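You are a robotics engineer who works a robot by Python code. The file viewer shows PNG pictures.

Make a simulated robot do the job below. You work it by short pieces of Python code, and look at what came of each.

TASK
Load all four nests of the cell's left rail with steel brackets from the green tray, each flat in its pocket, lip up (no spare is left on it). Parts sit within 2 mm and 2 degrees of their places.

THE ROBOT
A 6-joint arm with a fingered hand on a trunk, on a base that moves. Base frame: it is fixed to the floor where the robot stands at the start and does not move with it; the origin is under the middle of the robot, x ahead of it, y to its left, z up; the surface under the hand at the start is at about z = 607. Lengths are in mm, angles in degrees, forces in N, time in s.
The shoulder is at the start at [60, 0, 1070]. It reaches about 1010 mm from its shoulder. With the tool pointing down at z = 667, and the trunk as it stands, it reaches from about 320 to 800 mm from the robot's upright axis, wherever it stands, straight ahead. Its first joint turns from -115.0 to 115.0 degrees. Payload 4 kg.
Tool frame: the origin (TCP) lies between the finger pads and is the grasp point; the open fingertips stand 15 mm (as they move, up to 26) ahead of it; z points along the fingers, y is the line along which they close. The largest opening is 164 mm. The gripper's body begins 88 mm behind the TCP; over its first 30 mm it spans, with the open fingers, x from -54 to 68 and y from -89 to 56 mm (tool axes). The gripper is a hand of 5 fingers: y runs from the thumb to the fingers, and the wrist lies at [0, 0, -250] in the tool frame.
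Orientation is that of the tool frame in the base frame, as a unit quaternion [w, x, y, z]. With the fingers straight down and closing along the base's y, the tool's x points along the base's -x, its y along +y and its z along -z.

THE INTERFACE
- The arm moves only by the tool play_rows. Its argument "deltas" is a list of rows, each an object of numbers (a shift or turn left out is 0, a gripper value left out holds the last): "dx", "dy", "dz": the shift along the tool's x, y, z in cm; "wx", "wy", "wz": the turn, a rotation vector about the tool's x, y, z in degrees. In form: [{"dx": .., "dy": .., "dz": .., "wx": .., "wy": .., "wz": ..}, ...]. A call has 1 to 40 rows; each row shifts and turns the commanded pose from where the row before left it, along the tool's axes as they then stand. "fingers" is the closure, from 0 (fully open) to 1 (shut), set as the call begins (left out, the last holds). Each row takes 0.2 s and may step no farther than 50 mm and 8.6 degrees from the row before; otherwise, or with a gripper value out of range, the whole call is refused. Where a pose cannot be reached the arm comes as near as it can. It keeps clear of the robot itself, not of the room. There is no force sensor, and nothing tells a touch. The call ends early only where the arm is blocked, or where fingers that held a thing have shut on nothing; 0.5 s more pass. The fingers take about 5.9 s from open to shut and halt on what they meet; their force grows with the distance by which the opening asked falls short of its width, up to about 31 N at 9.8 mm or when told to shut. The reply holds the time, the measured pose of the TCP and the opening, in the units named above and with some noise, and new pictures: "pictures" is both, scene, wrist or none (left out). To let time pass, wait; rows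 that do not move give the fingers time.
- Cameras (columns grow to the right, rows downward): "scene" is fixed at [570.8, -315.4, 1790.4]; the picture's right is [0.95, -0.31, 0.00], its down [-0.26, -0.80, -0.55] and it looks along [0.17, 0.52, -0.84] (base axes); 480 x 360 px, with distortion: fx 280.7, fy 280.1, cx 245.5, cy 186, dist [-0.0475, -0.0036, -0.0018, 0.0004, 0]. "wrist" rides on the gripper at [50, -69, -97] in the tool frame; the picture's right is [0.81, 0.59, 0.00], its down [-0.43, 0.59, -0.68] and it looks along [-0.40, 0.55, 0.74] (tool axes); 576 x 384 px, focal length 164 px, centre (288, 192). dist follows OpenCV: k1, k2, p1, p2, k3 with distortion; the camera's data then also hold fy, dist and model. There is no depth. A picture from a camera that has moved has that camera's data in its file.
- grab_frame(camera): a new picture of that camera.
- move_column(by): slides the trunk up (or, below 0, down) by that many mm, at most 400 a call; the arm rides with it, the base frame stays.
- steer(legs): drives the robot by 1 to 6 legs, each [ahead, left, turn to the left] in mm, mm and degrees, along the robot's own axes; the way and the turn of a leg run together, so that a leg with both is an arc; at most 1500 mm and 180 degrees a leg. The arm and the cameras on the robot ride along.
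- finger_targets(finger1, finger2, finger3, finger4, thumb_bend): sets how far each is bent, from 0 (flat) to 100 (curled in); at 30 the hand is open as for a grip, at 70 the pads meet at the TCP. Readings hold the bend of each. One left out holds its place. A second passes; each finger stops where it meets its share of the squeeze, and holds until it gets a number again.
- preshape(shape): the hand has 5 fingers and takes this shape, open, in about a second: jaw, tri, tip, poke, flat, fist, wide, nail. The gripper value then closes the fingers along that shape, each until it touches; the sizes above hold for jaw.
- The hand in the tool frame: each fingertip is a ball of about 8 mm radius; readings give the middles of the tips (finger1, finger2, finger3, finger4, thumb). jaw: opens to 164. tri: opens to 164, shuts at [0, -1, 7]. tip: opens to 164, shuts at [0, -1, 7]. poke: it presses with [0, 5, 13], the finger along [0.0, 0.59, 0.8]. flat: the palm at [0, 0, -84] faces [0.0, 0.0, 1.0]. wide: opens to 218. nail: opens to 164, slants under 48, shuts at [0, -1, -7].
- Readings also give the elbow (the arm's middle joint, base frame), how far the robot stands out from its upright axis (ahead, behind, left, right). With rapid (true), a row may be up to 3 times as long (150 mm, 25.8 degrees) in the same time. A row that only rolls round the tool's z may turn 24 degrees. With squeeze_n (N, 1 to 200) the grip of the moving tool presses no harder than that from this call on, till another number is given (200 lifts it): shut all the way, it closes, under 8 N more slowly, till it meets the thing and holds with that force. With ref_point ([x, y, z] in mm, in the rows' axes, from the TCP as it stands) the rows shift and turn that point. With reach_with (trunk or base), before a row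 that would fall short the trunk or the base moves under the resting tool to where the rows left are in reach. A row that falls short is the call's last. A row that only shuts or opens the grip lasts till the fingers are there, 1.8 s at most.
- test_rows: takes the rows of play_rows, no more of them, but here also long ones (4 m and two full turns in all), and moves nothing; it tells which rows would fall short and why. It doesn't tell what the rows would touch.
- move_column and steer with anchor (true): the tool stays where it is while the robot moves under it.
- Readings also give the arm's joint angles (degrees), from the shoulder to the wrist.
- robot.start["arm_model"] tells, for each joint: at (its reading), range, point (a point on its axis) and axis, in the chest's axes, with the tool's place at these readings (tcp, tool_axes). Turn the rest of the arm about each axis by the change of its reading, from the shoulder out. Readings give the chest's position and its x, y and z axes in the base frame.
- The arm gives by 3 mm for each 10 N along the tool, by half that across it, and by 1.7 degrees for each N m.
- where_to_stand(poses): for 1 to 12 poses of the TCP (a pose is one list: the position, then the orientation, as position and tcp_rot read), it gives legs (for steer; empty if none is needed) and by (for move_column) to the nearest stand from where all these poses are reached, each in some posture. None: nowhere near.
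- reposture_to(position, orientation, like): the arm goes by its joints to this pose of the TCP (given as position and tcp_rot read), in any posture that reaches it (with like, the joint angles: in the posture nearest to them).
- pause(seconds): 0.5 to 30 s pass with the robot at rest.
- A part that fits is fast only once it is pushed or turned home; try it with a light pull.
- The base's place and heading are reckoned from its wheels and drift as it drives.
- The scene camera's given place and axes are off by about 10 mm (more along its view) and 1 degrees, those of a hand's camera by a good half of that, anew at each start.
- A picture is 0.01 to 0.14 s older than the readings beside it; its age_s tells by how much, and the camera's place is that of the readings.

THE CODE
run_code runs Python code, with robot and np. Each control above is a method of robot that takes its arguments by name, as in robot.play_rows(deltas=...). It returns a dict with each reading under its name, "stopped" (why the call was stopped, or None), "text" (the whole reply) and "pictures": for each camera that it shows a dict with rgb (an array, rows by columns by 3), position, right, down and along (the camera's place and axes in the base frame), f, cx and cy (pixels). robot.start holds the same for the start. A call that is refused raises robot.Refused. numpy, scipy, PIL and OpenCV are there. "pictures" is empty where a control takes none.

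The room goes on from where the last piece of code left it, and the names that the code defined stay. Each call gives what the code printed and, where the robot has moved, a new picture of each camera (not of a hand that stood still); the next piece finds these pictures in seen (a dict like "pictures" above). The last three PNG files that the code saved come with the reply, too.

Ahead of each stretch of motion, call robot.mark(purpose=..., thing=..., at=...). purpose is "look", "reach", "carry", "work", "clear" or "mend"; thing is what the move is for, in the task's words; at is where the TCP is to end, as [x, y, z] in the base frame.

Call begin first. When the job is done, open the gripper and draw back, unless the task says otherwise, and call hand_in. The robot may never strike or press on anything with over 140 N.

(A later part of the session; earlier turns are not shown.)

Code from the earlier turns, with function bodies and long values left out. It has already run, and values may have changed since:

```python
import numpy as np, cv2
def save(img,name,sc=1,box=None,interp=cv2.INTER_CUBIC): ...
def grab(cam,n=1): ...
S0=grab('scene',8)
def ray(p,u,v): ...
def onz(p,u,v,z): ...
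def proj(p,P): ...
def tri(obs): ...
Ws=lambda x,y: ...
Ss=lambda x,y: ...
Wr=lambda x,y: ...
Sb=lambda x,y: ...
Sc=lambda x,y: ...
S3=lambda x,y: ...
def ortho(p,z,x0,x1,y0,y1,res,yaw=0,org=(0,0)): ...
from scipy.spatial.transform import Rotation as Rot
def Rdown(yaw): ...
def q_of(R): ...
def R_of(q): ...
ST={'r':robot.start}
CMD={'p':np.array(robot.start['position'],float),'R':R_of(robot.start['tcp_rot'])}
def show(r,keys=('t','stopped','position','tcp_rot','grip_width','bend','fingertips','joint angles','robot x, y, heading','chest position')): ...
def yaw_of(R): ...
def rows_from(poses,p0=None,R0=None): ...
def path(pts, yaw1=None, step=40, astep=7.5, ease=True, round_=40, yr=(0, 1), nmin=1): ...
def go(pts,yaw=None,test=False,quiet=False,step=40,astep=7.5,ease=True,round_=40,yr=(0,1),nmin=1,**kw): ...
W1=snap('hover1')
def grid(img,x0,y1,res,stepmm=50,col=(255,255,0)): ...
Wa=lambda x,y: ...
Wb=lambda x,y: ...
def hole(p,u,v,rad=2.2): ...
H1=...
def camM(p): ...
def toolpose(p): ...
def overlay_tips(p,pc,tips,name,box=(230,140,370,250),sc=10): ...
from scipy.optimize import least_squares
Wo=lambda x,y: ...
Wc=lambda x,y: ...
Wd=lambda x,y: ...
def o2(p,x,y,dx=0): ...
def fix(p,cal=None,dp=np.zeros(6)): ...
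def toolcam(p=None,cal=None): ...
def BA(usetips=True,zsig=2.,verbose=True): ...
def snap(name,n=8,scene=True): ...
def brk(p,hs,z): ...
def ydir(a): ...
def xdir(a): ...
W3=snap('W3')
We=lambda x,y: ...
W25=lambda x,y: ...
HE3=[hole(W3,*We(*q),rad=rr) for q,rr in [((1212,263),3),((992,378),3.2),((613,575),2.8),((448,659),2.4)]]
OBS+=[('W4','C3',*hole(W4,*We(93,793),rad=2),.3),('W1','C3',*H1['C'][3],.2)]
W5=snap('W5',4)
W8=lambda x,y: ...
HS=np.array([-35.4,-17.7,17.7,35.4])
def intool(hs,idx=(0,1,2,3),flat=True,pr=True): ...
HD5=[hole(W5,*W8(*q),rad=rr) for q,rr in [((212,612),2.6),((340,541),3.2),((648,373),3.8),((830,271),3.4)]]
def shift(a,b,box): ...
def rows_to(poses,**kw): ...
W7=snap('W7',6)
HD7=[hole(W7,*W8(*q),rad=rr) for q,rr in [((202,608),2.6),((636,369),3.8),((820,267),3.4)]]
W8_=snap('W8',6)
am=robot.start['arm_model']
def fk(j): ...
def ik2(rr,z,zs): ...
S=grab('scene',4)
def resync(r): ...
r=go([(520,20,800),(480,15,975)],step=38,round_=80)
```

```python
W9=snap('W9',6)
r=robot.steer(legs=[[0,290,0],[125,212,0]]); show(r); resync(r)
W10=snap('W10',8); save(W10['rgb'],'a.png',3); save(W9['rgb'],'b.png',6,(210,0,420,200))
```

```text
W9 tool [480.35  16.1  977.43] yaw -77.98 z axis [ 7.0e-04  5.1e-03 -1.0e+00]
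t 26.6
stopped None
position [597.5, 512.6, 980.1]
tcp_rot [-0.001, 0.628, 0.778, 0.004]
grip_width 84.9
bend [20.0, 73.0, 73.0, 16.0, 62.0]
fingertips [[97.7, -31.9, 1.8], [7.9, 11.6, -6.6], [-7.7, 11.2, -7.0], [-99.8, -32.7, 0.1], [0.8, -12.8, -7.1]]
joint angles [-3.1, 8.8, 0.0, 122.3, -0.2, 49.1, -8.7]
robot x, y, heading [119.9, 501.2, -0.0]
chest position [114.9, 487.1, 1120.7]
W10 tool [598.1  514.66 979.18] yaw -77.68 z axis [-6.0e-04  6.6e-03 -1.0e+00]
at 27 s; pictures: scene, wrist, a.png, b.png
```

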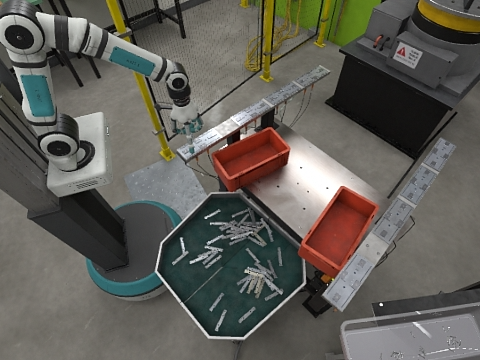

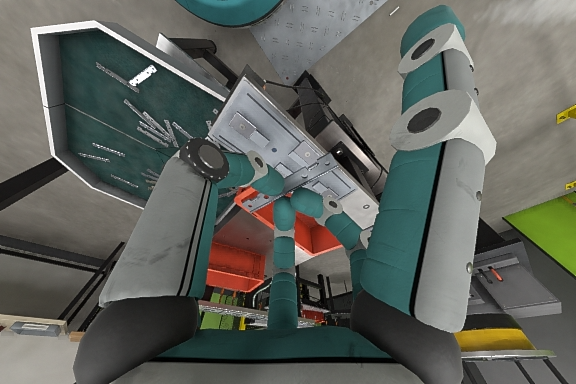

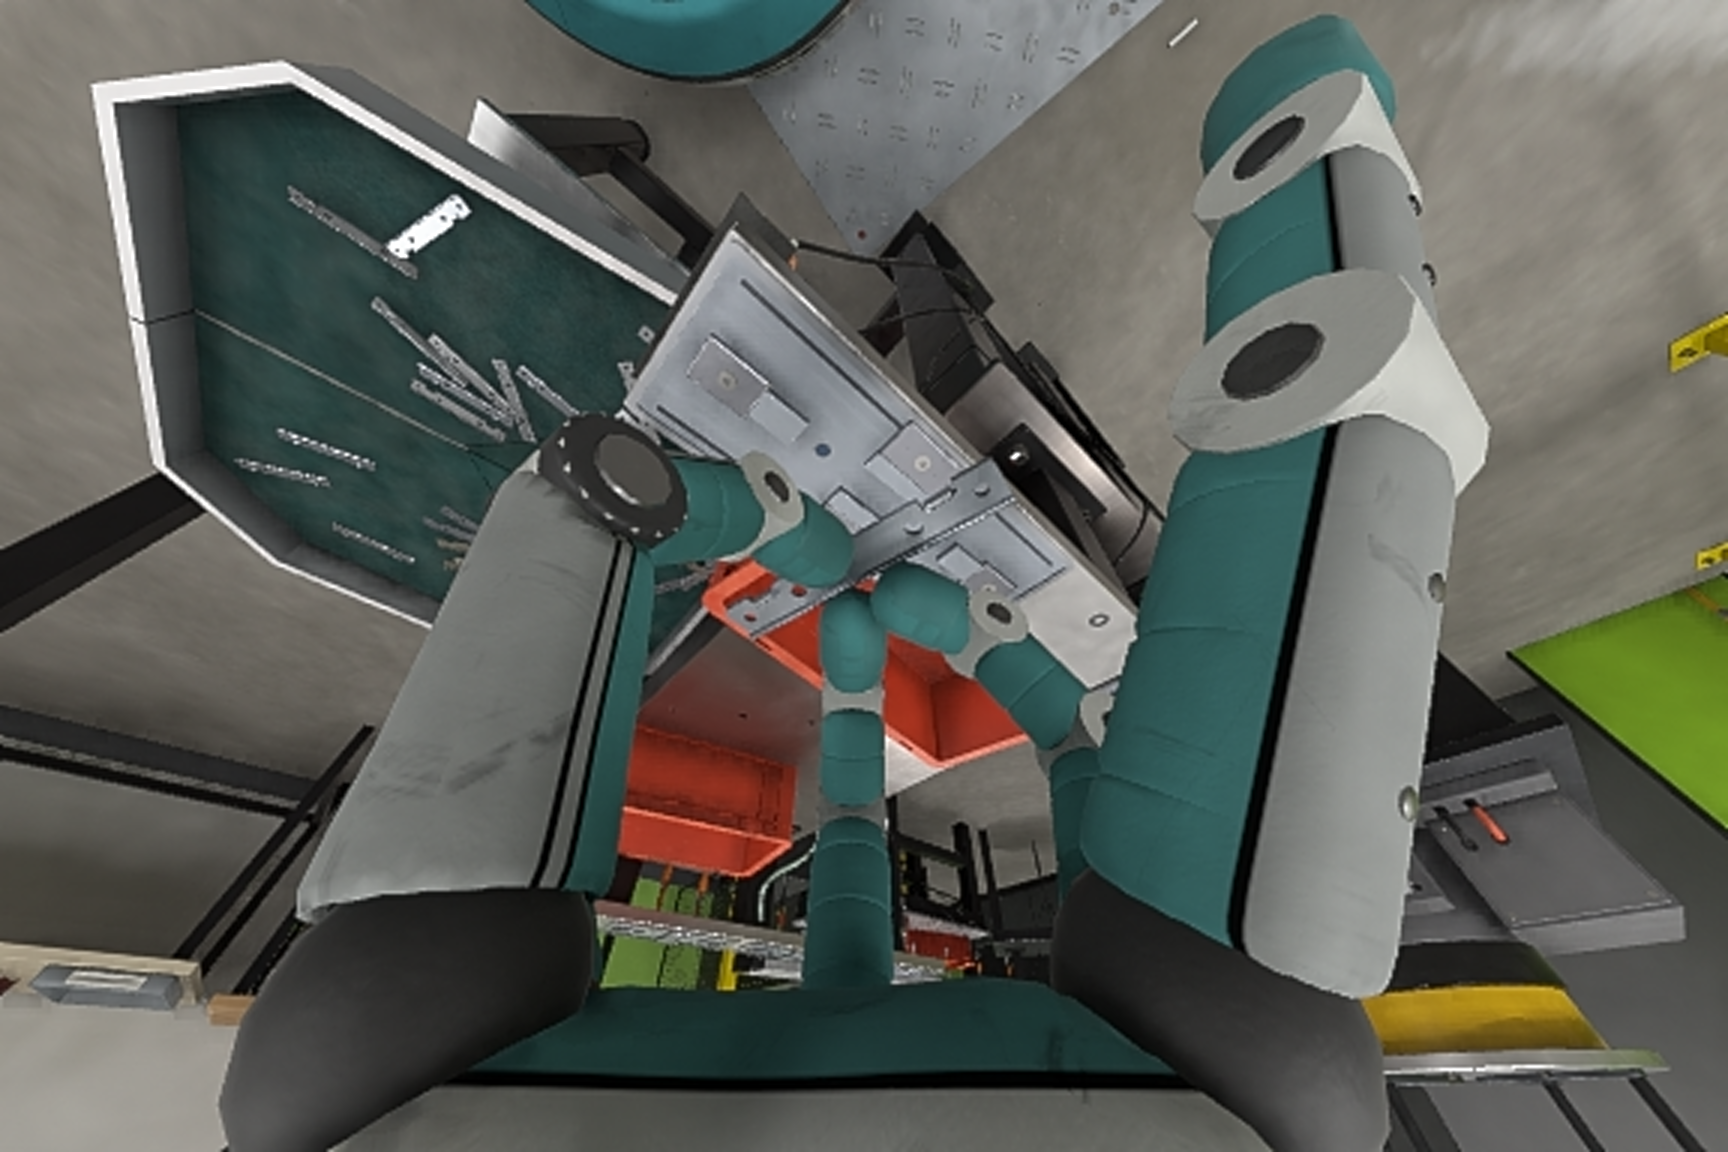

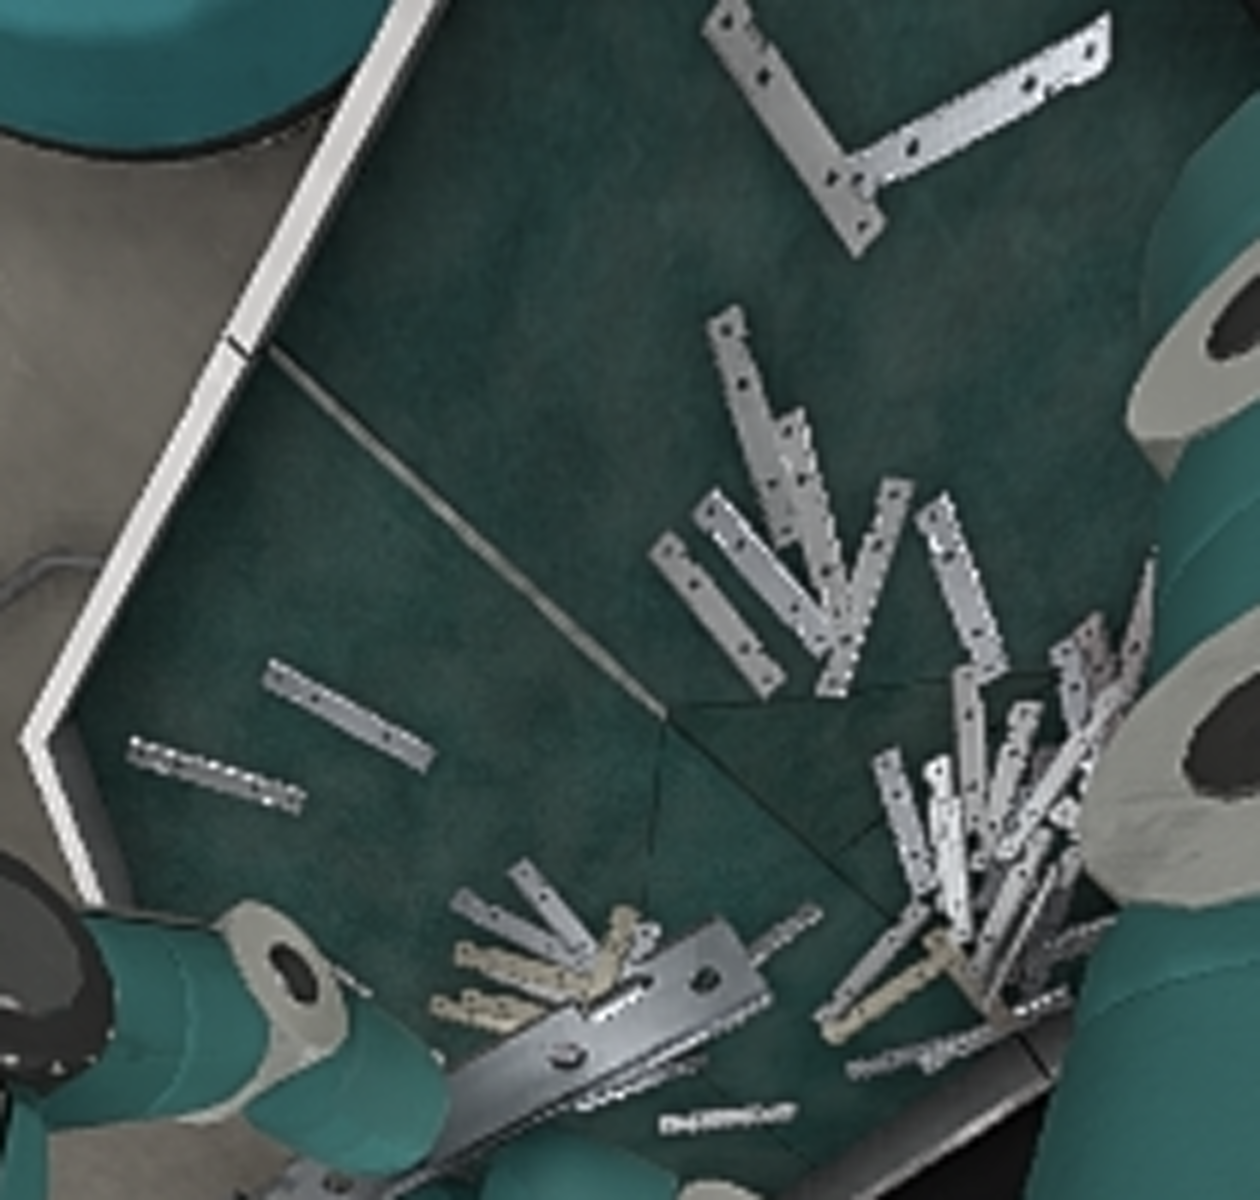

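```python
def stretch(img,lo=40,hi=220): return np.clip((img.astype(float)-lo)*255/(hi-lo),0,255).astype(np.uint8)
save(stretch(W10['rgb']),'a.png',9,(200,60,380,230))
save(grid(stretch(ortho(fix(W10),900,-130,150,-70,70,0.18,23,(635,504))),-130,70,.18,10),'b.png')
```

```text
at 27 s; pictures: a.png, b.png
```

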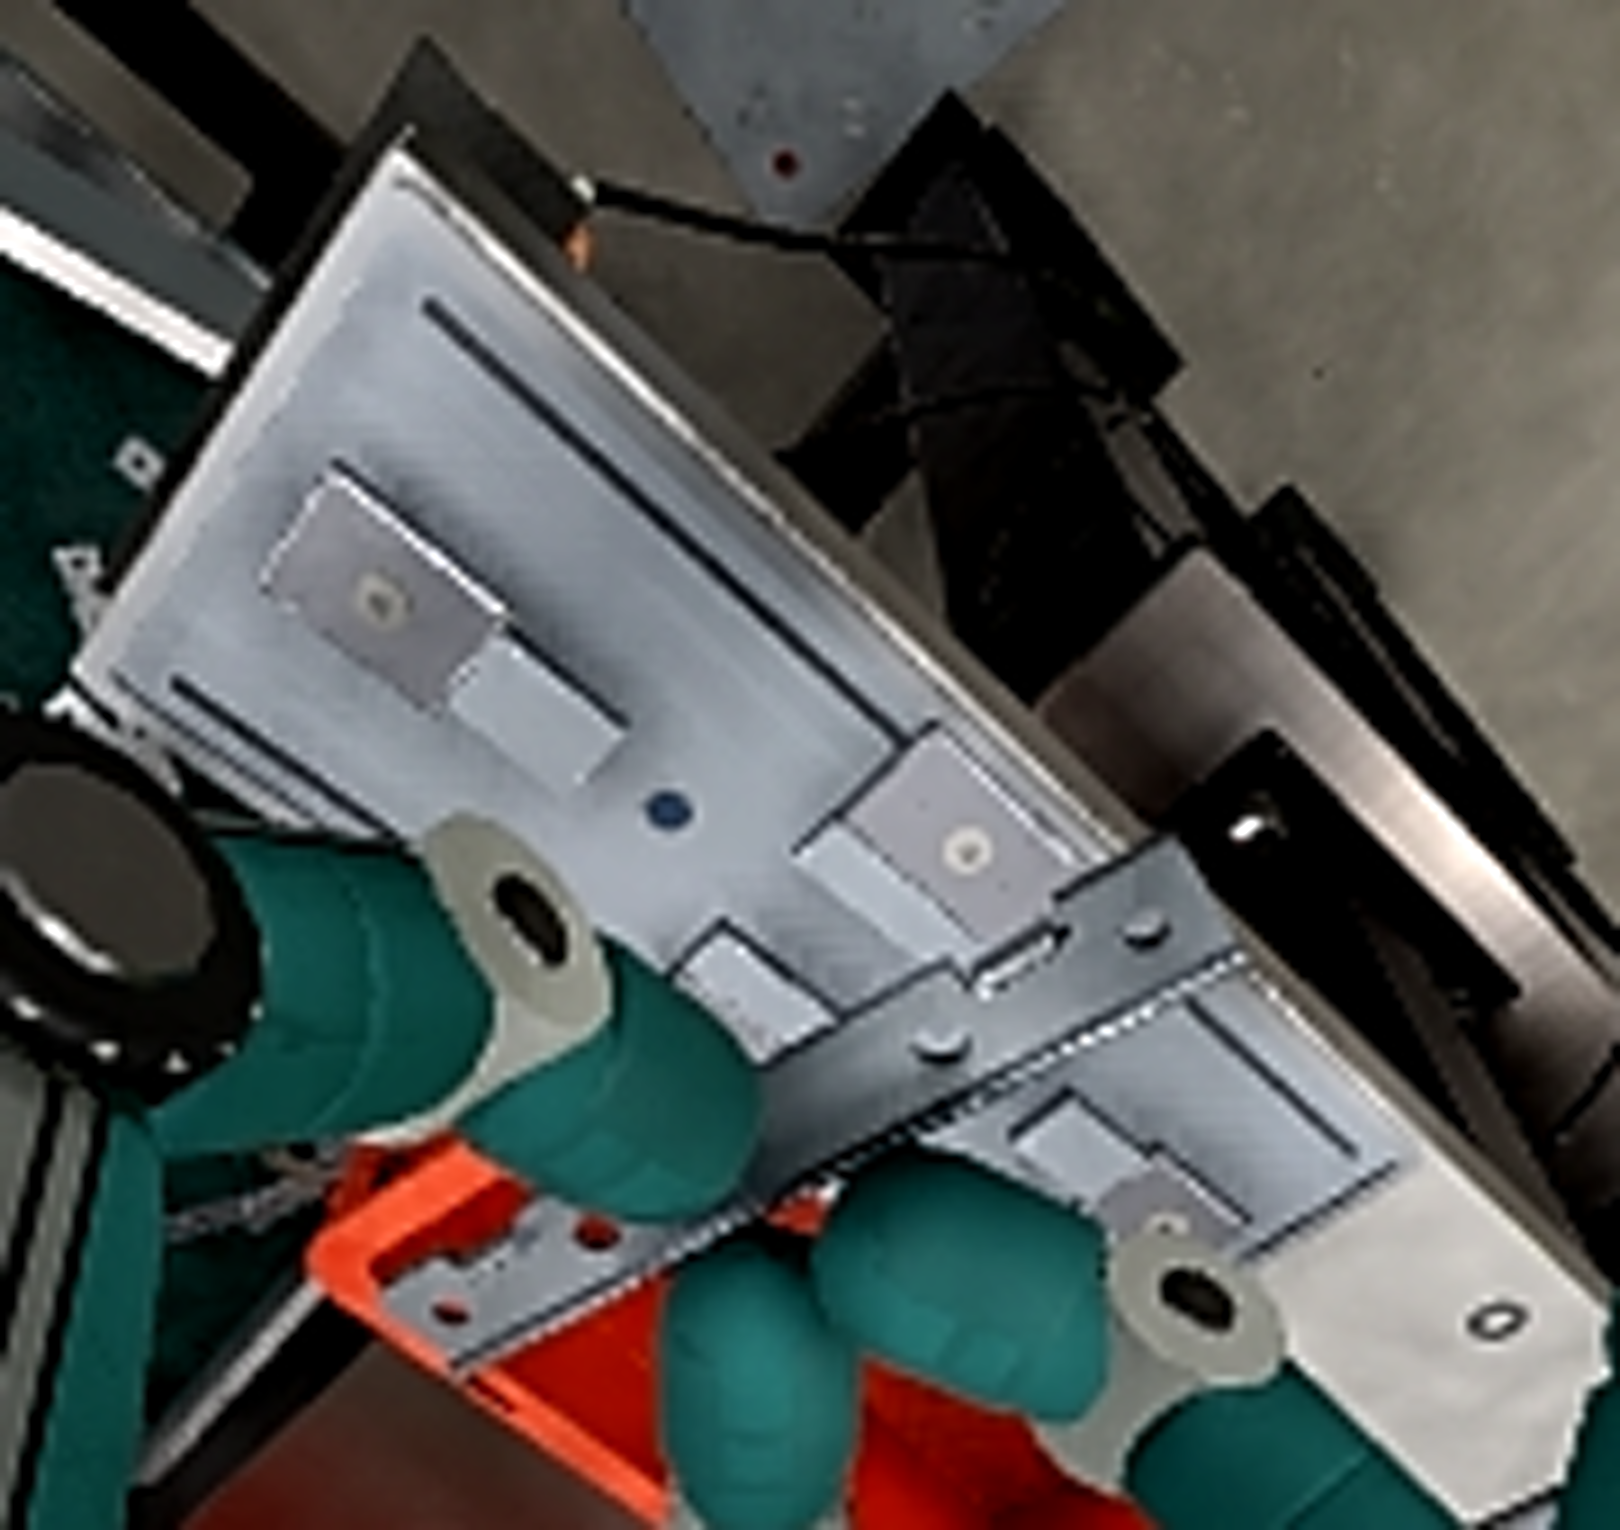

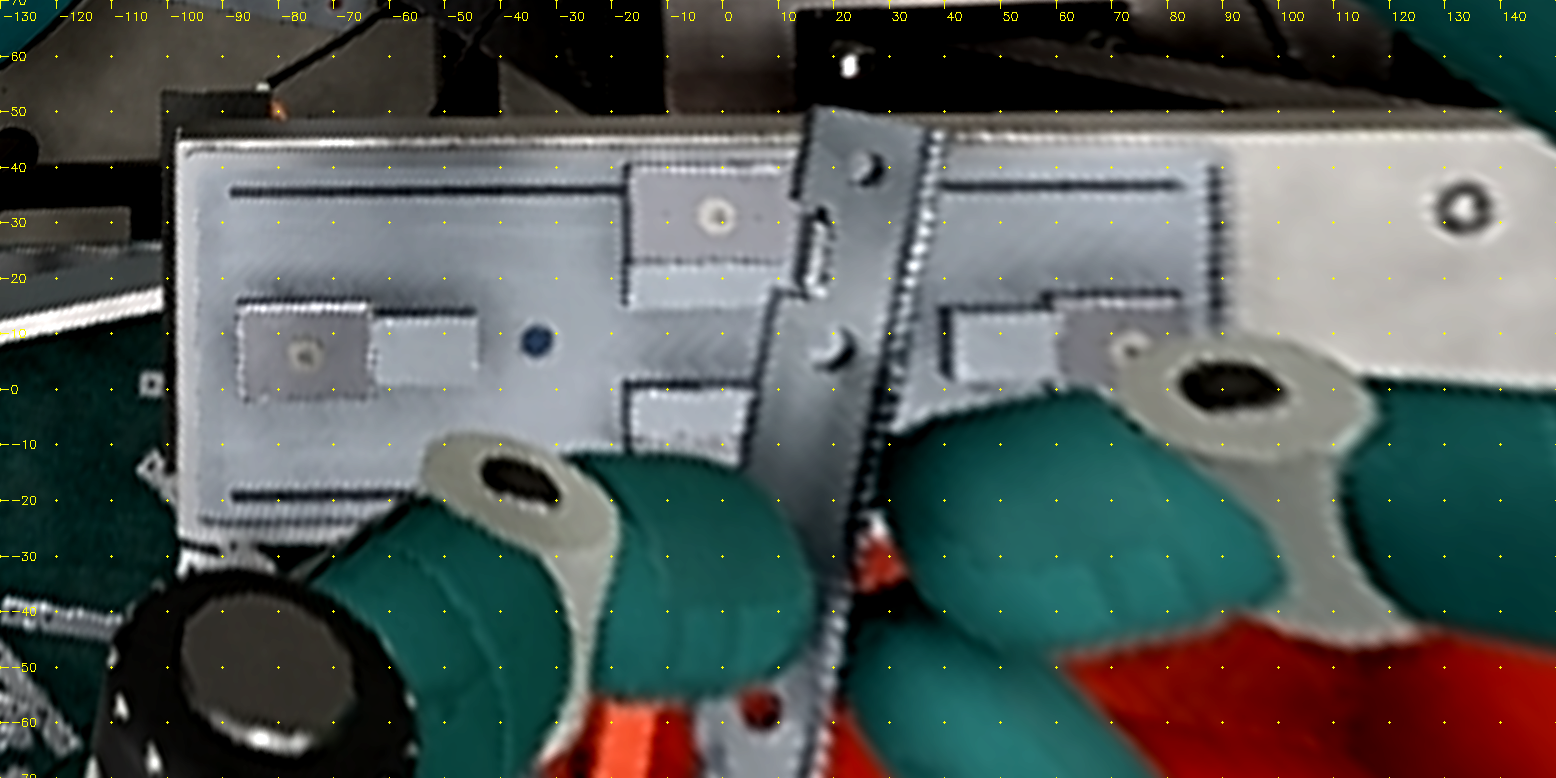

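```python
N1=np.array([635,504,900.])+(-2.3)*xdir(23)+8.7*ydir(23); aR=23.35; yN=aR-180
bt=np.array([2.1,-3.05,-1.8])
g=N1-Rdown(yN).apply(bt); g[2]=926; print(g)
robot.mark(purpose='carry',thing='steel bracket to the first nest of the left rail',at=[float(g[0]),float(g[1]),904])
r=go([g+[0,0,16],g],yN,step=20,astep=8.3,round_=15,yr=(0,.92))
W11=snap('W11',8); save(stretch(W11['rgb'],20,230),'a.png',7,(195,90,415,270))
save(grid(stretch(ortho(fix(W11),900,-110,110,-50,50,0.14,aR,N1[:2]),20,230),-110,50,.14,10),'b.png')
```

```text
[628.76432411 507.47717465 926.        ]
t 30.4
stopped None
position [630.6, 508.4, 921.6]
tcp_rot [-0.003, 0.979, 0.205, 0.002]
grip_width 84.9
bend [20.0, 73.0, 73.0, 16.0, 62.0]
fingertips [[97.7, -31.9, 1.8], [7.9, 11.6, -6.6], [-7.7, 11.2, -7.0], [-99.8, -32.7, 0.1], [0.8, -12.8, -7.1]]
joint angles [-2.2, 19.3, 0.0, 118.1, -0.1, 42.7, 69.0]
robot x, y, heading [119.9, 501.3, -0.0]
chest position [115.1, 487.0, 1120.7]
rows 13 err [ 1.8  0.9 -4.4] yaw -156.35
W11 tool [633.86 507.57 920.81] yaw -156.41 z axis [ 0.005   0.009  -0.9999]
at 30 s; pictures: scene, wrist, a.png, b.png
```

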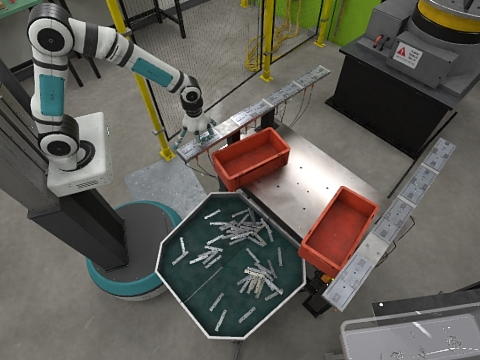

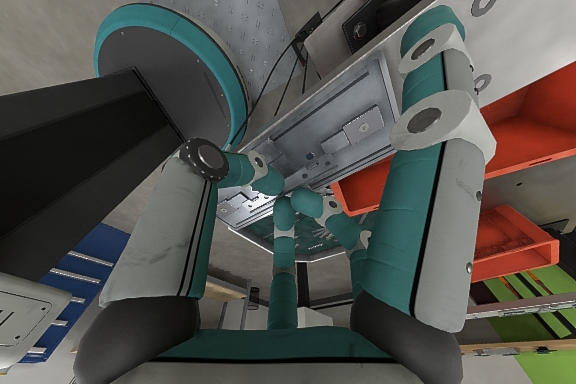

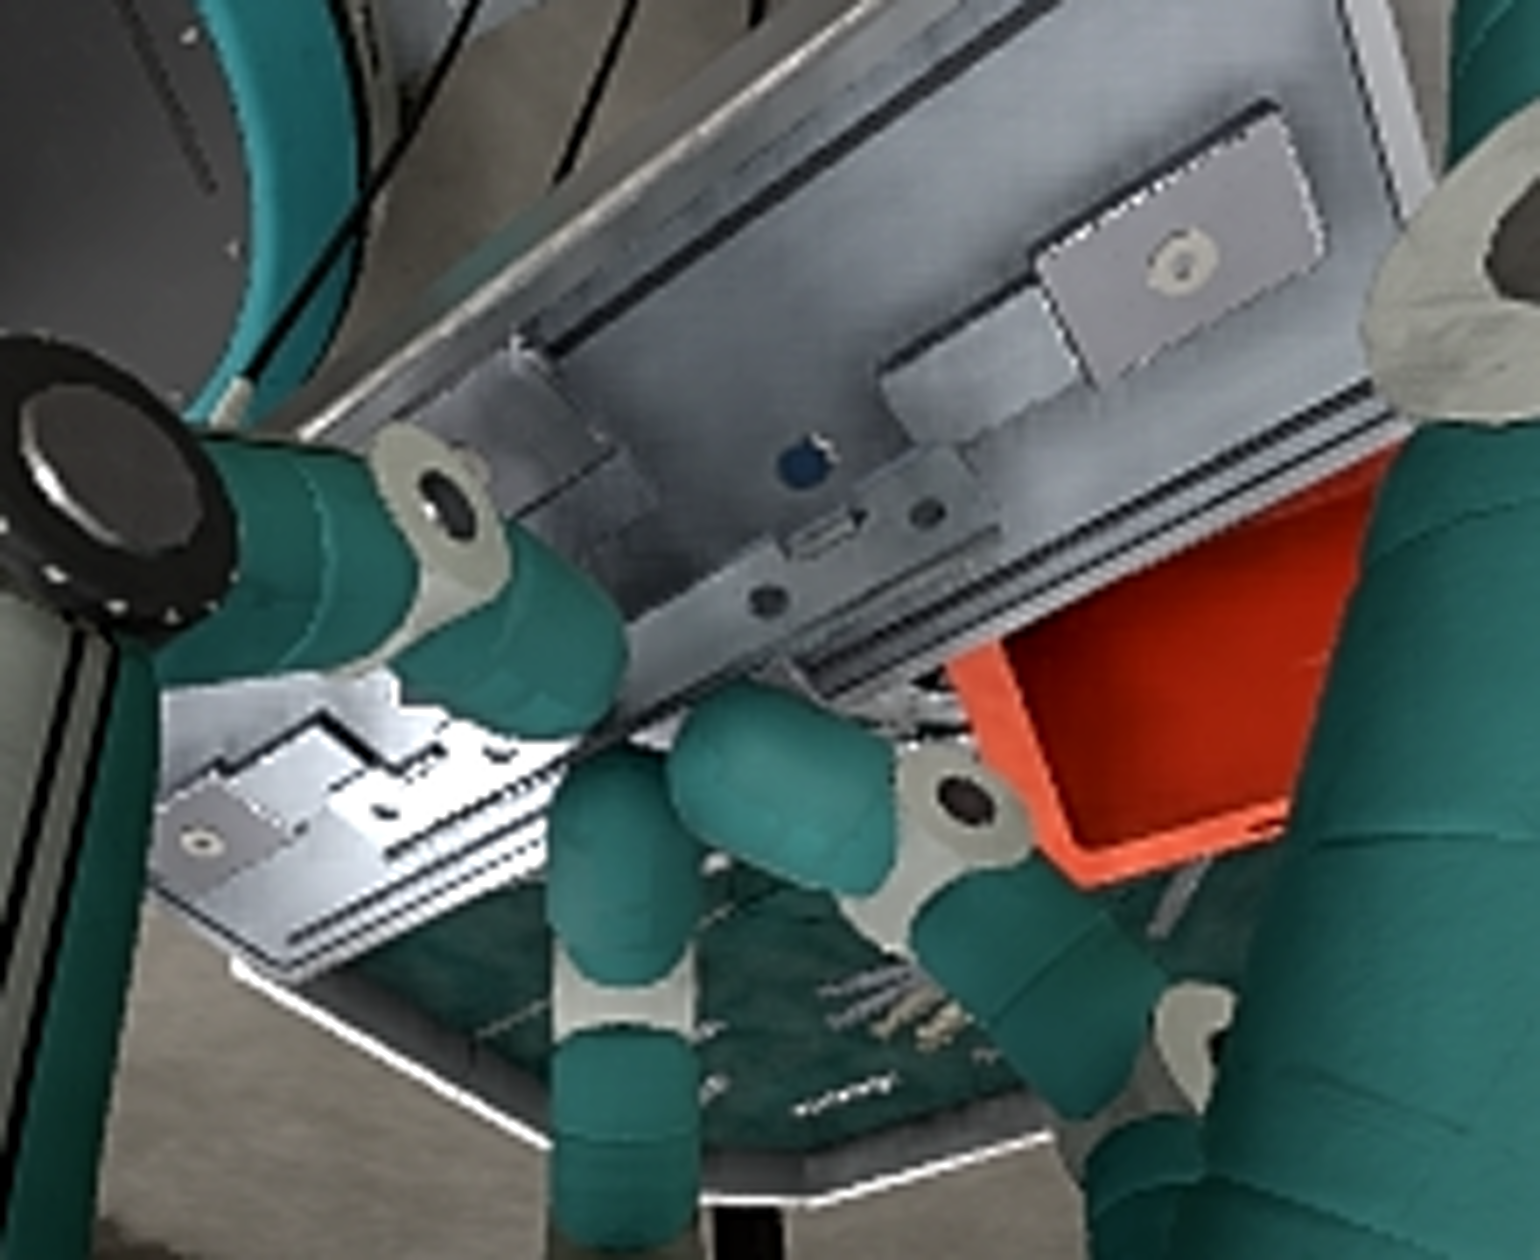

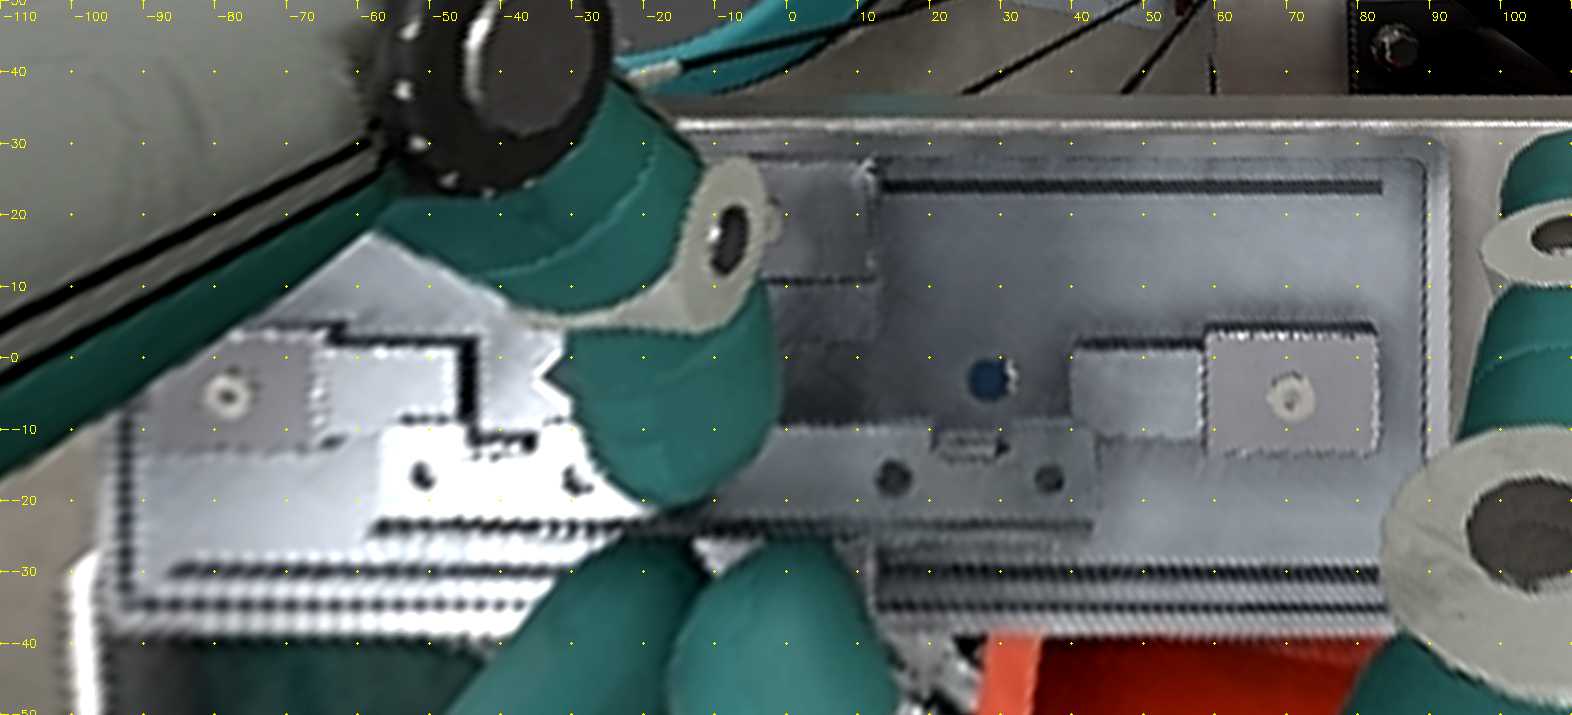

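```python
from scipy.ndimage import map_coordinates, gaussian_filter1d
NM=dict(g=27.1,gl=85.,s=30.5,es=74.,ss=23.,h2=3.5,h1=2.5,L=41.8,W=7.3,ew=6.3,sw=15.)
# nest pose in the tool frame: (t,R): X_tool = t + R X_nest
def nest_from_world(p,N,a):
    t,R=toolpose(p); return R.inv().apply(np.array(N)-t),R.inv()*Rot.from_euler('z',a,degrees=True)
def ncam(p,pose):
    t,R=pose; tc=toolcam(p); Ri=R.inv(); q=dict(tc)
    q.update(position=Ri.apply(tc['position']-t),right=Ri.apply(tc['right']),down=Ri.apply(tc['down']),along=Ri.apply(tc['along'])); return q
def samp(c,P,ch=None):
    uv=proj(c,P); im=c['rgb'].astype(float); g=im.mean(2) if ch is None else ch(im)
    return map_coordinates(g,[uv[:,1],uv[:,0]],order=1,mode='nearest')
def groove_pts(c,segs,hw=2.6):
    out=[]
    for sgn,x0,x1 in segs:
        for xa in np.arange(x0,x1-7.9,8):
            y0=sgn*NM['g']
            for it in range(2):
                ys=np.arange(y0-hw,y0+hw+.01,.1); xs=np.arange(xa,xa+8,.4); X,Y=np.meshgrid(xs,ys)
                pr=samp(c,np.stack([X.ravel(),Y.ravel(),0*X.ravel()],1)).reshape(X.shape).mean(1)
                pr=gaussian_filter1d(pr,3); y0=ys[np.argmin(pr)]
            out.append((sgn,*proj(c,[xa+4,y0,0])[0]))
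    return out
def blob(c,P,rad,ch,thr=.4):
    P=np.array(P,float)
    for it in range(4):
        xs=np.arange(-rad,rad+.01,.15); X,Y=np.meshgrid(xs,xs); m=np.hypot(X,Y)<=rad; Q=np.stack([X[m]+P[0],Y[m]+P[1],0*X[m]+P[2]],1)
        v=samp(c,Q,ch); rim=np.hypot(X[m],Y[m])>rad-.6; A=np.c_[Q[:,:2],np.ones(len(Q))]; v=v-A@np.linalg.lstsq(A[rim],v[rim],rcond=None)[0]
        top=np.percentile(v,90); w=np.clip((v/top-thr+.2)/.4,0,1); P=(Q*w[:,None]).sum(0)/w.sum()
    return tuple(proj(c,P)[0])
dark=lambda im:-im[...,0]; warm=lambda im:im[...,0]+im[...,1]*1.5-2*im[...,2]
def mpt(k,M):
    sg=1 if k[-1]=='+' else -1; n=k[:-1]
    return {'sens':(sg*M['s'],0,0),'escr':(sg*M['es'],0,M['h2']),'sscr':(0,sg*M['ss'],M['h2']),'gL':(sg*M['gl'],M['g'],0),'gR':(sg*M['gl'],-M['g'],0),
      'eLt':(sg*M['L'],M['ew'],M['h1']),'eLb':(sg*M['L'],M['ew'],0),'eRt':(sg*M['L'],-M['ew'],M['h1']),'sLt':(sg*M['sw'],M['W'],M['h1']),'sRt':(sg*M['sw'],-M['W'],M['h1']),'sRb':(sg*M['sw'],-M['W'],0)}[n]
def nres(p,pose,pts,lines,M):
    c=ncam(p,pose); R=[(proj(c,mpt(k,M))[0]-uv)/sg for k,uv,sg in pts]
    R.append([(onz(c,u,v,0)[1]-sgn*M['g'])/.25 for sgn,u,v in lines]); return np.concatenate(R)
po10=nest_from_world(W10,N1,aR); po11=nest_from_world(W11,N1-1.5*xdir(aR)-3.1*ydir(aR),aR)
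c10,c11=ncam(W10,po10),ncam(W11,po11)
A9=lambda x,y:(200+(x+.5)/9-.5,60+(y+.5)/9-.5); A7=lambda x,y:(195+(x+.5)/7-.5,90+(y+.5)/7-.5)
P10=[('sens-',blob(c10,mpt('sens-',NM),5,dark),.12),('escr-',blob(c10,mpt('escr-',NM),5.5,warm),.2),('sscr+',blob(c10,mpt('sscr+',NM),5.5,warm),.2),('escr+',A9(1164,1227),.4),
 ('gL-',A9(425,300),.4),('gR-',A9(173,680),.4),('gL+',A9(1356,1156),.4),('eLb-',A9(630,720),.4),('eLt-',A9(622,732),.4),('eRt-',A9(577,788),.4),('eLb+',A9(1070,1085),.4),('eLt+',A9(1072,1102),.4),('eRt+',A9(1010,1144),.4),('sLt-',A9(800,858),.4),('sRb-',A9(722,916),.4),('sRt-',A9(722,933),.4)]
L10=groove_pts(c10,[(1,-82,-20),(1,48,82),(-1,-82,-57)])
P11=[('sens+',A7(806,463),.25),('escr+',blob(c11,mpt('escr+',NM),5.5,warm),.2),('escr-',blob(c11,mpt('escr-',NM),5.5,warm),.2),('gL+',tuple(proj(fix(W11),N1+83.5*xdir(aR)+23.8*ydir(aR))[0]),.5),('gR-',A7(287,941),.5),
 ('eLb+',A7(877,362),.5),('eLt+',A7(880,380),.4),('eLb-',A7(324,708),.4),('eLt-',A7(316,723),.4),('sLt+',A7(657,503),.5)]
L11=groove_pts(c11,[(1,18,82),(-1,18,80),(-1,-82,-45)])
keys=list(NM)
def upd(po,d): return po[0]+d[:3],po[1]*Rot.from_rotvec(d[3:6],degrees=True)
def f(x):
    M=dict(zip(keys,x[16:])); R=[]
    for p,po,d,P,L in[(W10,po10,x[:6],P10,L10),(W11,po11,x[6:12],P11,L11)]:
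        q=upd(po,d); R.append(nres(p,q,P,L,M)); w=nest_from_world(p,N1+x[12:15],aR+x[15])
        R+=[(q[0]-w[0])/1.0,(w[1].inv()*q[1]).as_rotvec(degrees=True)/.2]
    return np.concatenate(R)
s_=least_squares(f,np.r_[np.zeros(16),[NM[k] for k in keys]],loss='soft_l1'); x=s_.x; sd=np.sqrt(np.diag(np.linalg.inv(s_.jac.T@s_.jac)))
print(x[:16].round(2),{k:(round(v,2),round(e,2)) for k,v,e in zip(keys,x[16:],sd[16:])},np.sqrt(np.mean(s_.fun**2)))
NM.update(dict(zip(keys,x[16:]))); po10=upd(po10,x[:6]); po11=upd(po11,x[6:12])
hb=[hole(W11,*A7(769,600),rad=3.8),hole(W11,*A7(928,512),rad=3.4)]; print(hb,HD7)
def rel(pose,b):
    t,R=pose; P=R.inv().apply(b[:3]-t); d=R.inv().apply([np.cos(b[3]),np.sin(b[3]),0]); a=(np.degrees(np.arctan2(d[1],d[0]))+90)%180-90
    print('bracket in nest',P.round(2),'ang',round(a,2),'tool z in nest',R.inv().apply([0,0,1]).round(4)); return P,a
b1=intool([HD7[0]]+hb,(0,2,3)); rel(po11,b1)
```

```text
[-0.01 -0.92 -0.27 -0.02  0.01  0.06 -0.2   0.33  0.87  0.01  0.01 -0.14
 -0.58 -2.19 -0.3  -0.04] {'g': (np.float64(27.27), np.float64(0.3)), 'gl': (np.float64(85.34), np.float64(0.91)), 's': (np.float64(30.3), np.float64(0.35)), 'es': (np.float64(72.06), np.float64(0.77)), 'ss': (np.float64(23.88), np.float64(0.39)), 'h2': (np.float64(4.74), np.float64(0.23)), 'h1': (np.float64(3.23), np.float64(0.36)), 'L': (np.float64(42.25), np.float64(0.48)), 'W': (np.float64(7.42), np.float64(0.3)), 'ew': (np.float64(5.84), np.float64(0.2)), 'sw': (np.float64(14.59), np.float64(0.34))} 0.6647097002097688
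[(np.float64(304.3607275414702), np.float64(175.54404954017087)), (np.float64(327.1214739730491), np.float64(162.93735455194007))] [(np.float64(249.74846129234896), np.float64(205.64377278053394)), (np.float64(304.2130796357806), np.float64(175.84864402120334)), (np.float64(327.0776050959689), np.float64(163.05876908424057))]
in tool [ 2.27 -3.18 -1.86] ang [0.1 0. ] rms 0.054
bracket in nest [ 6.54  1.64 23.57] ang 0.28 tool z in nest [ 0.0082  0.0061 -0.9999]
at 30 s; pictures: none, as the robot has not moved
```

```python
def bortho(p,b,flip=False,res=.07,dz=0):
    return grid(ortho(toolcam(p),b[2]+dz,-50,50,-13,13,res,np.degrees(b[3]),b[:2]),-50,13,res,2 if False else 5)
b5=intool(HD5); b3=intool(HE3); b7=intool(HD7,(0,2,3))
cA,aA=brk(fix(W1),H1['A'],608.4); cD_,aD_=brk(fix(W3),[o[2:4] for o in OBS if o[0]=='W3' and o[1] in('D3','D4')],608.9)
ims=[bortho(W5,b5),bortho(W7,b7),bortho(W3,b3),grid(ortho(fix(W3),608.9,-50,50,-13,13,.07,aD_,(cD_-26.55*xdir(aD_))[:2]),-50,13,.07,5)]
save(stretch(np.vstack(ims),0,200),'a.png')
```

```text
in tool [ 2.7  -2.2  -1.89] ang [-0.08  0.  ] rms 0.043
in tool [13.91  7.4  11.32] ang [-178.34    0.  ] rms 0.121
in tool [ 2.13 -3.05 -1.78] ang [0.16 0.  ] rms 0.054
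centre [ 522.52 -132.38  608.4 ] len 70.96 ang 47.95
centre [531.5   48.83 608.9 ] len 17.89 ang 102.39
at 30 s; pictures: a.png
```

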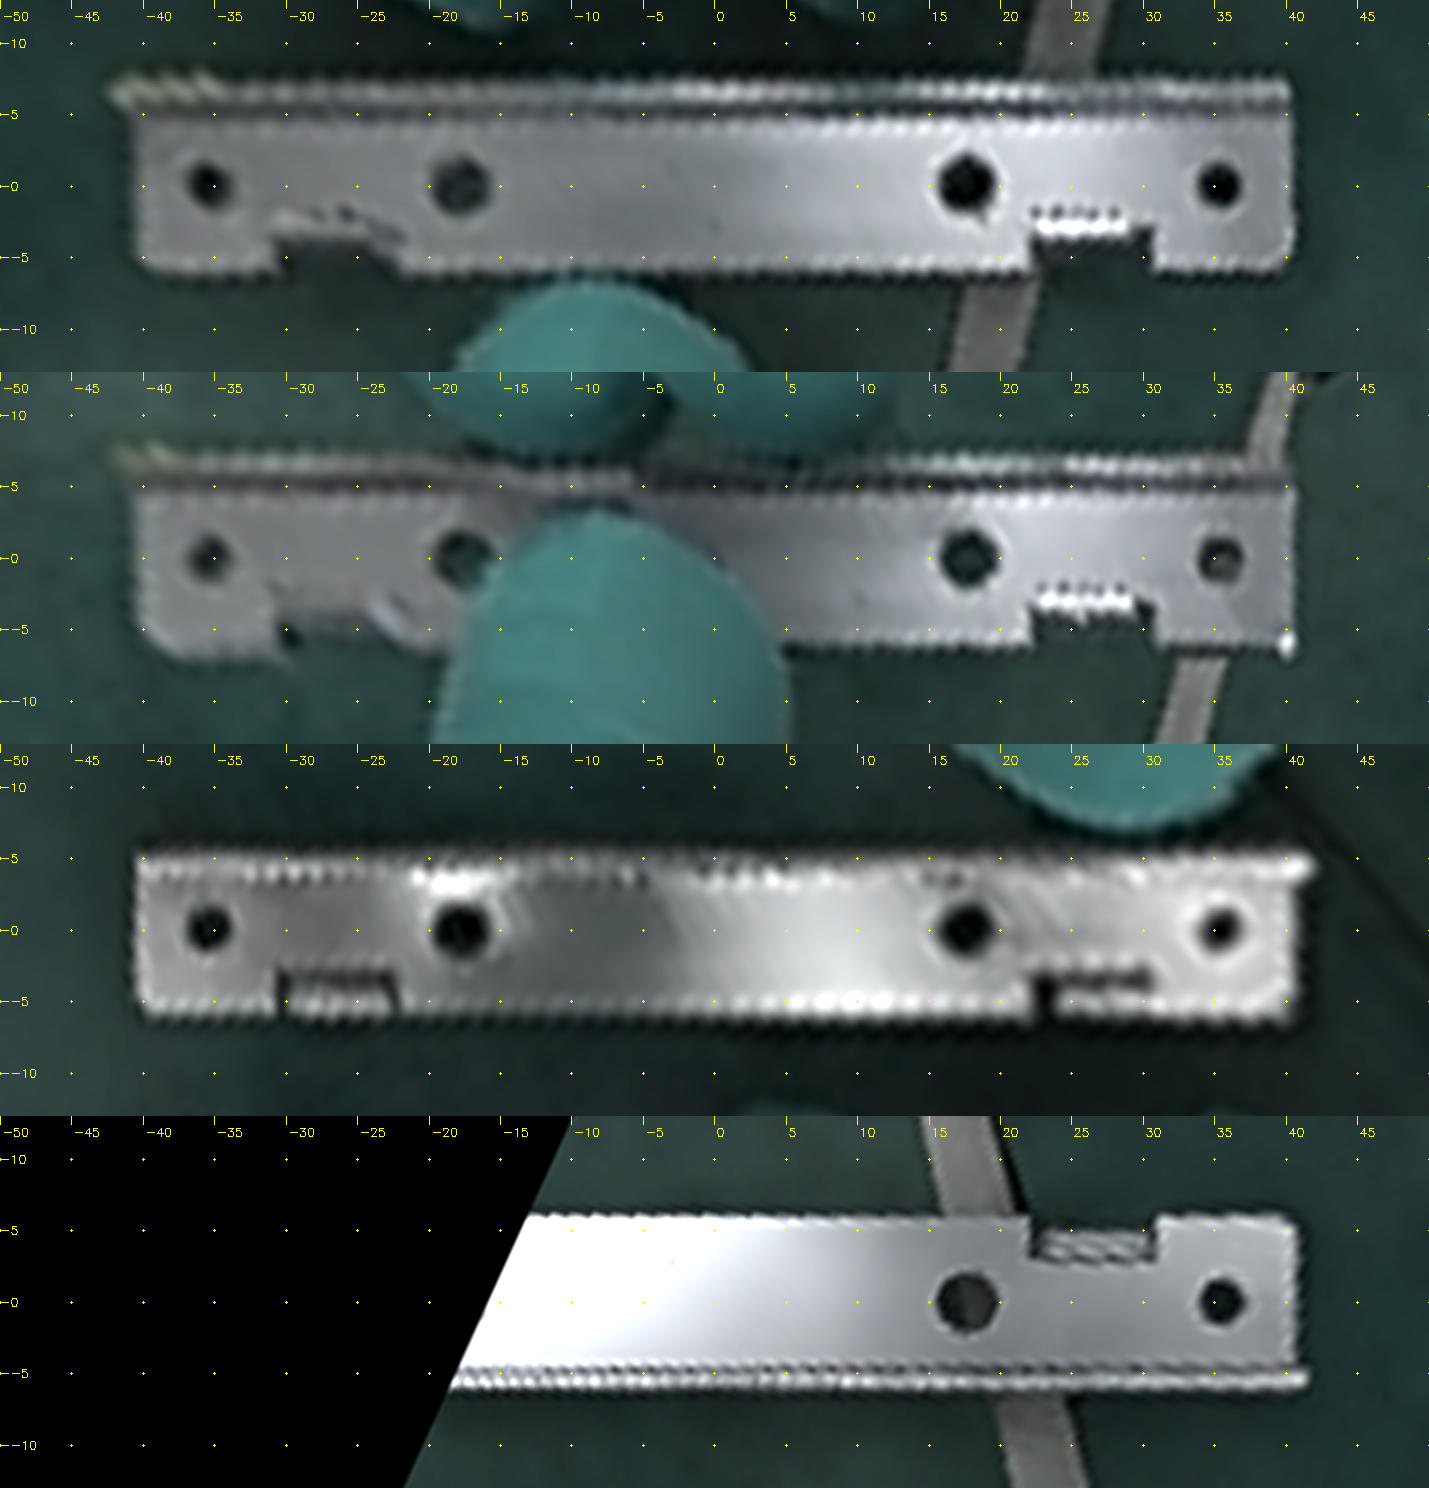

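```python
def move_rel_nest(pose,P,a,target,n=3,level=False,**kw):
    # shift so that the bracket goes from P to target (nest axes); sideways first, down along the way
    t,R=pose; d=np.array(target,float)-P; rows=[]
    fr=np.diff(np.r_[0,1-(1-np.arange(1,n+1)/n)**2]); fz=np.ones(n)/n
    for i in range(n):
        v=R.apply([d[0]*fr[i],d[1]*fr[i],d[2]*fz[i]])/10
        rows.append(dict(dx=float(v[0]),dy=float(v[1]),dz=float(v[2]),wz=float(a*fr[i])))
    r=robot.play_rows(deltas=rows,**kw); Rw=R_of(r['tcp_rot'])
    CMD['p']=CMD['p']+Rw.apply(R.apply(d)); CMD['yaw']-=a; CMD['R']=Rdown(CMD['yaw']); show(r)
    return r,(t-R.apply(d),R)
def fitnest(p,pose,segs=((1,20,82),(-1,46,80),(-1,-82,-50)),ids=('escr+','escr-'),tilt=True,it=2):
    for k in range(it):
        c=ncam(p,pose); P=[(i,blob(c,mpt(i,NM),5.5 if 'scr' in i else 5,warm if 'scr' in i else dark),.15) for i in ids]; L=groove_pts(c,segs)
        up=toolpose(p)[1].inv().apply([0,0,1.])
        def f(d):
            q=upd(pose,d); return np.r_[nres(p,q,P,L,NM),np.degrees(q[1].inv().apply(up)[:2])/.2]
        s=least_squares(f,np.zeros(6),loss='soft_l1'); pose=upd(pose,s.x)
    print('nest fit rms',np.sqrt(np.mean(s.fun**2)).round(2),'max',abs(s.fun).max().round(2)); return pose
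def nview(p,pose,name,z=0,b=None,lo=20,hi=230):
    c=ncam(p,pose); res=.13; img=stretch(ortho(c,z,-100,100,-40,40,res),lo,hi)
    def px(P):
        Q=onz(c,*proj(c,P)[0],z); return (int(round((Q[0]+100)/res)),int(round((40-Q[1])/res)))
    for k in ['sens','escr','sscr','gL','gR','eLt','eRt','sLt','sRt']:
        for sg in '+-': cv2.circle(img,px(mpt(k+sg,NM)),2,(255,0,0),-1)
    if b is not None:
        for s_ in HS: cv2.circle(img,px(pose[1].inv().apply(b[:3]+s_*np.array([np.cos(b[3]),np.sin(b[3]),0])-pose[0])),2,(0,255,0),-1)
    save(img,name)
P,a=rel(po11,b1)
r,pg=move_rel_nest(po11,P,a,(0,0,10.5),n=4)
W12=snap('W12',8); po12=fitnest(W12,pg); rel(po12,b1); nview(W12,po12,'a.png',b=b1)
```

```text
bracket in nest [ 6.54  1.64 23.57] ang 0.28 tool z in nest [ 0.0082  0.0061 -0.9999]
t 31.4
stopped None
position [624.2, 505.8, 908.2]
tcp_rot [-0.004, 0.98, 0.2, 0.003]
grip_width 84.9
bend [20.0, 73.0, 73.0, 16.0, 62.0]
fingertips [[97.7, -31.9, 1.8], [7.9, 11.6, -6.6], [-7.7, 11.2, -7.0], [-99.8, -32.7, 0.1], [0.8, -12.8, -7.1]]
joint angles [-1.8, 19.9, 0.0, 119.6, 0.0, 40.5, 69.0]
robot x, y, heading [119.9, 501.3, -0.0]
chest position [115.2, 486.9, 1120.7]
W12 tool [626.47 504.62 908.68] yaw -156.98 z axis [ 0.0034  0.0109 -0.9999]
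nest fit rms 0.33 max 0.61
bracket in nest [-0.37  0.42 11.31] ang -0.23 tool z in nest [ 0.0095  0.0071 -0.9999]
at 31 s; pictures: scene, wrist, a.png
```

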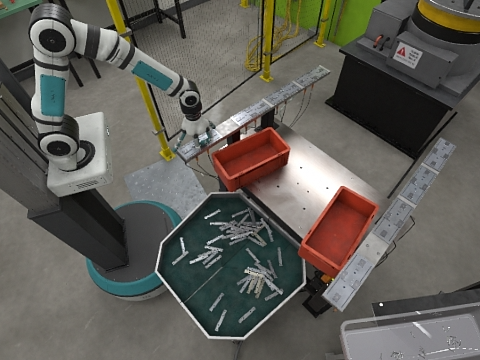

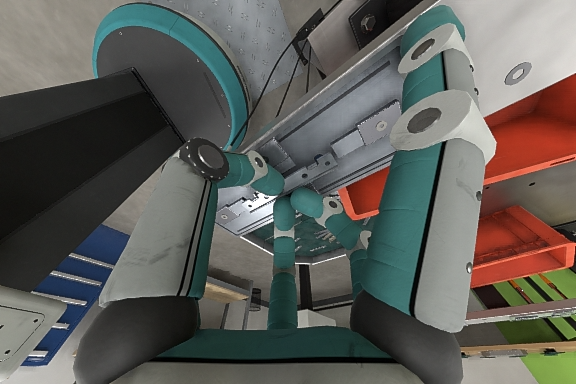

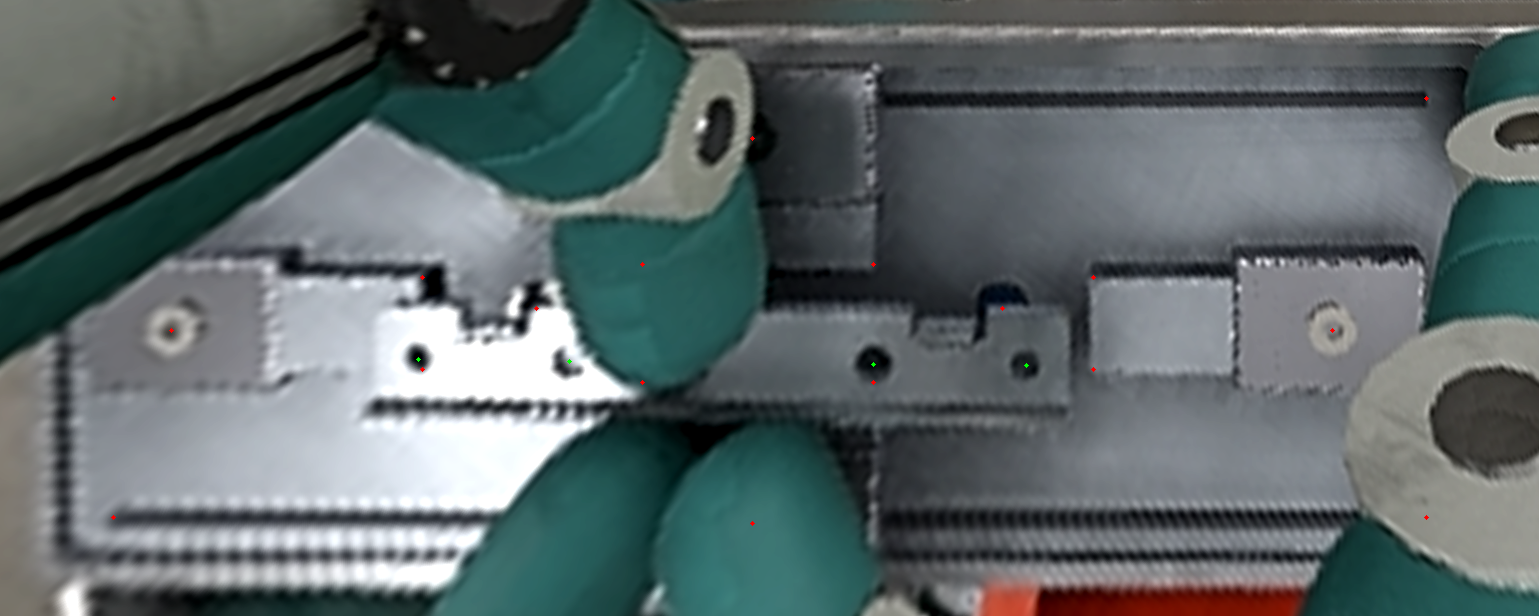

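```python
P,a=rel(po12,b1)
r,pg=move_rel_nest(po12,P,a*.5,(0,0,6.3),n=2)
W13=snap('W13',8); po13=fitnest(W13,pg); 
def bmeas(p,b,idx=(0,2,3)):
    tc=toolcam(p); d=np.array([np.cos(b[3]),np.sin(b[3]),0])
    hs=[blob(tc,b[:3]+HS[i]*d,3.0 if i in(0,3) else 3.4,lambda im:-im.mean(2)) for i in idx]
    print('hole shift px',(np.array(hs)-proj(tc,[b[:3]+HS[i]*d for i in idx])).round(2).tolist()); return hs
hs=bmeas(W13,b1); intool(hs,(0,2,3)); rel(po13,b1); nview(W13,po13,'a.png',b=b1)
```

```text
bracket in nest [-0.37  0.42 11.31] ang -0.23 tool z in nest [ 0.0095  0.0071 -0.9999]
t 32.3
stopped None
position [624.3, 505.1, 905.0]
tcp_rot [-0.005, 0.98, 0.2, 0.004]
grip_width 87.1
bend [18.0, 73.0, 73.0, 16.0, 62.0]
fingertips [[99.4, -33.5, -1.1], [7.9, 11.6, -6.6], [-7.7, 11.2, -7.0], [-99.8, -32.7, 0.1], [0.8, -12.8, -7.1]]
joint angles [-1.6, 20.3, 0.0, 119.7, 0.1, 39.9, 68.8]
robot x, y, heading [119.9, 501.3, -0.0]
chest position [114.7, 487.1, 1120.8]
W13 tool [626.43 504.24 906.26] yaw -156.93 z axis [ 0.0095  0.0122 -0.9999]
nest fit rms 0.29 max 0.76
hole shift px [[-0.33, 0.19], [-0.17, -0.29], [-0.24, -0.25]]
in tool [ 2.36 -3.64 -2.3 ] ang [-0.11  0.  ] rms 0.072
bracket in nest [-0.33  0.21  6.71] ang -0.26 tool z in nest [ 0.0139  0.0068 -0.9999]
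at 32 s; pictures: scene, wrist, a.png
```

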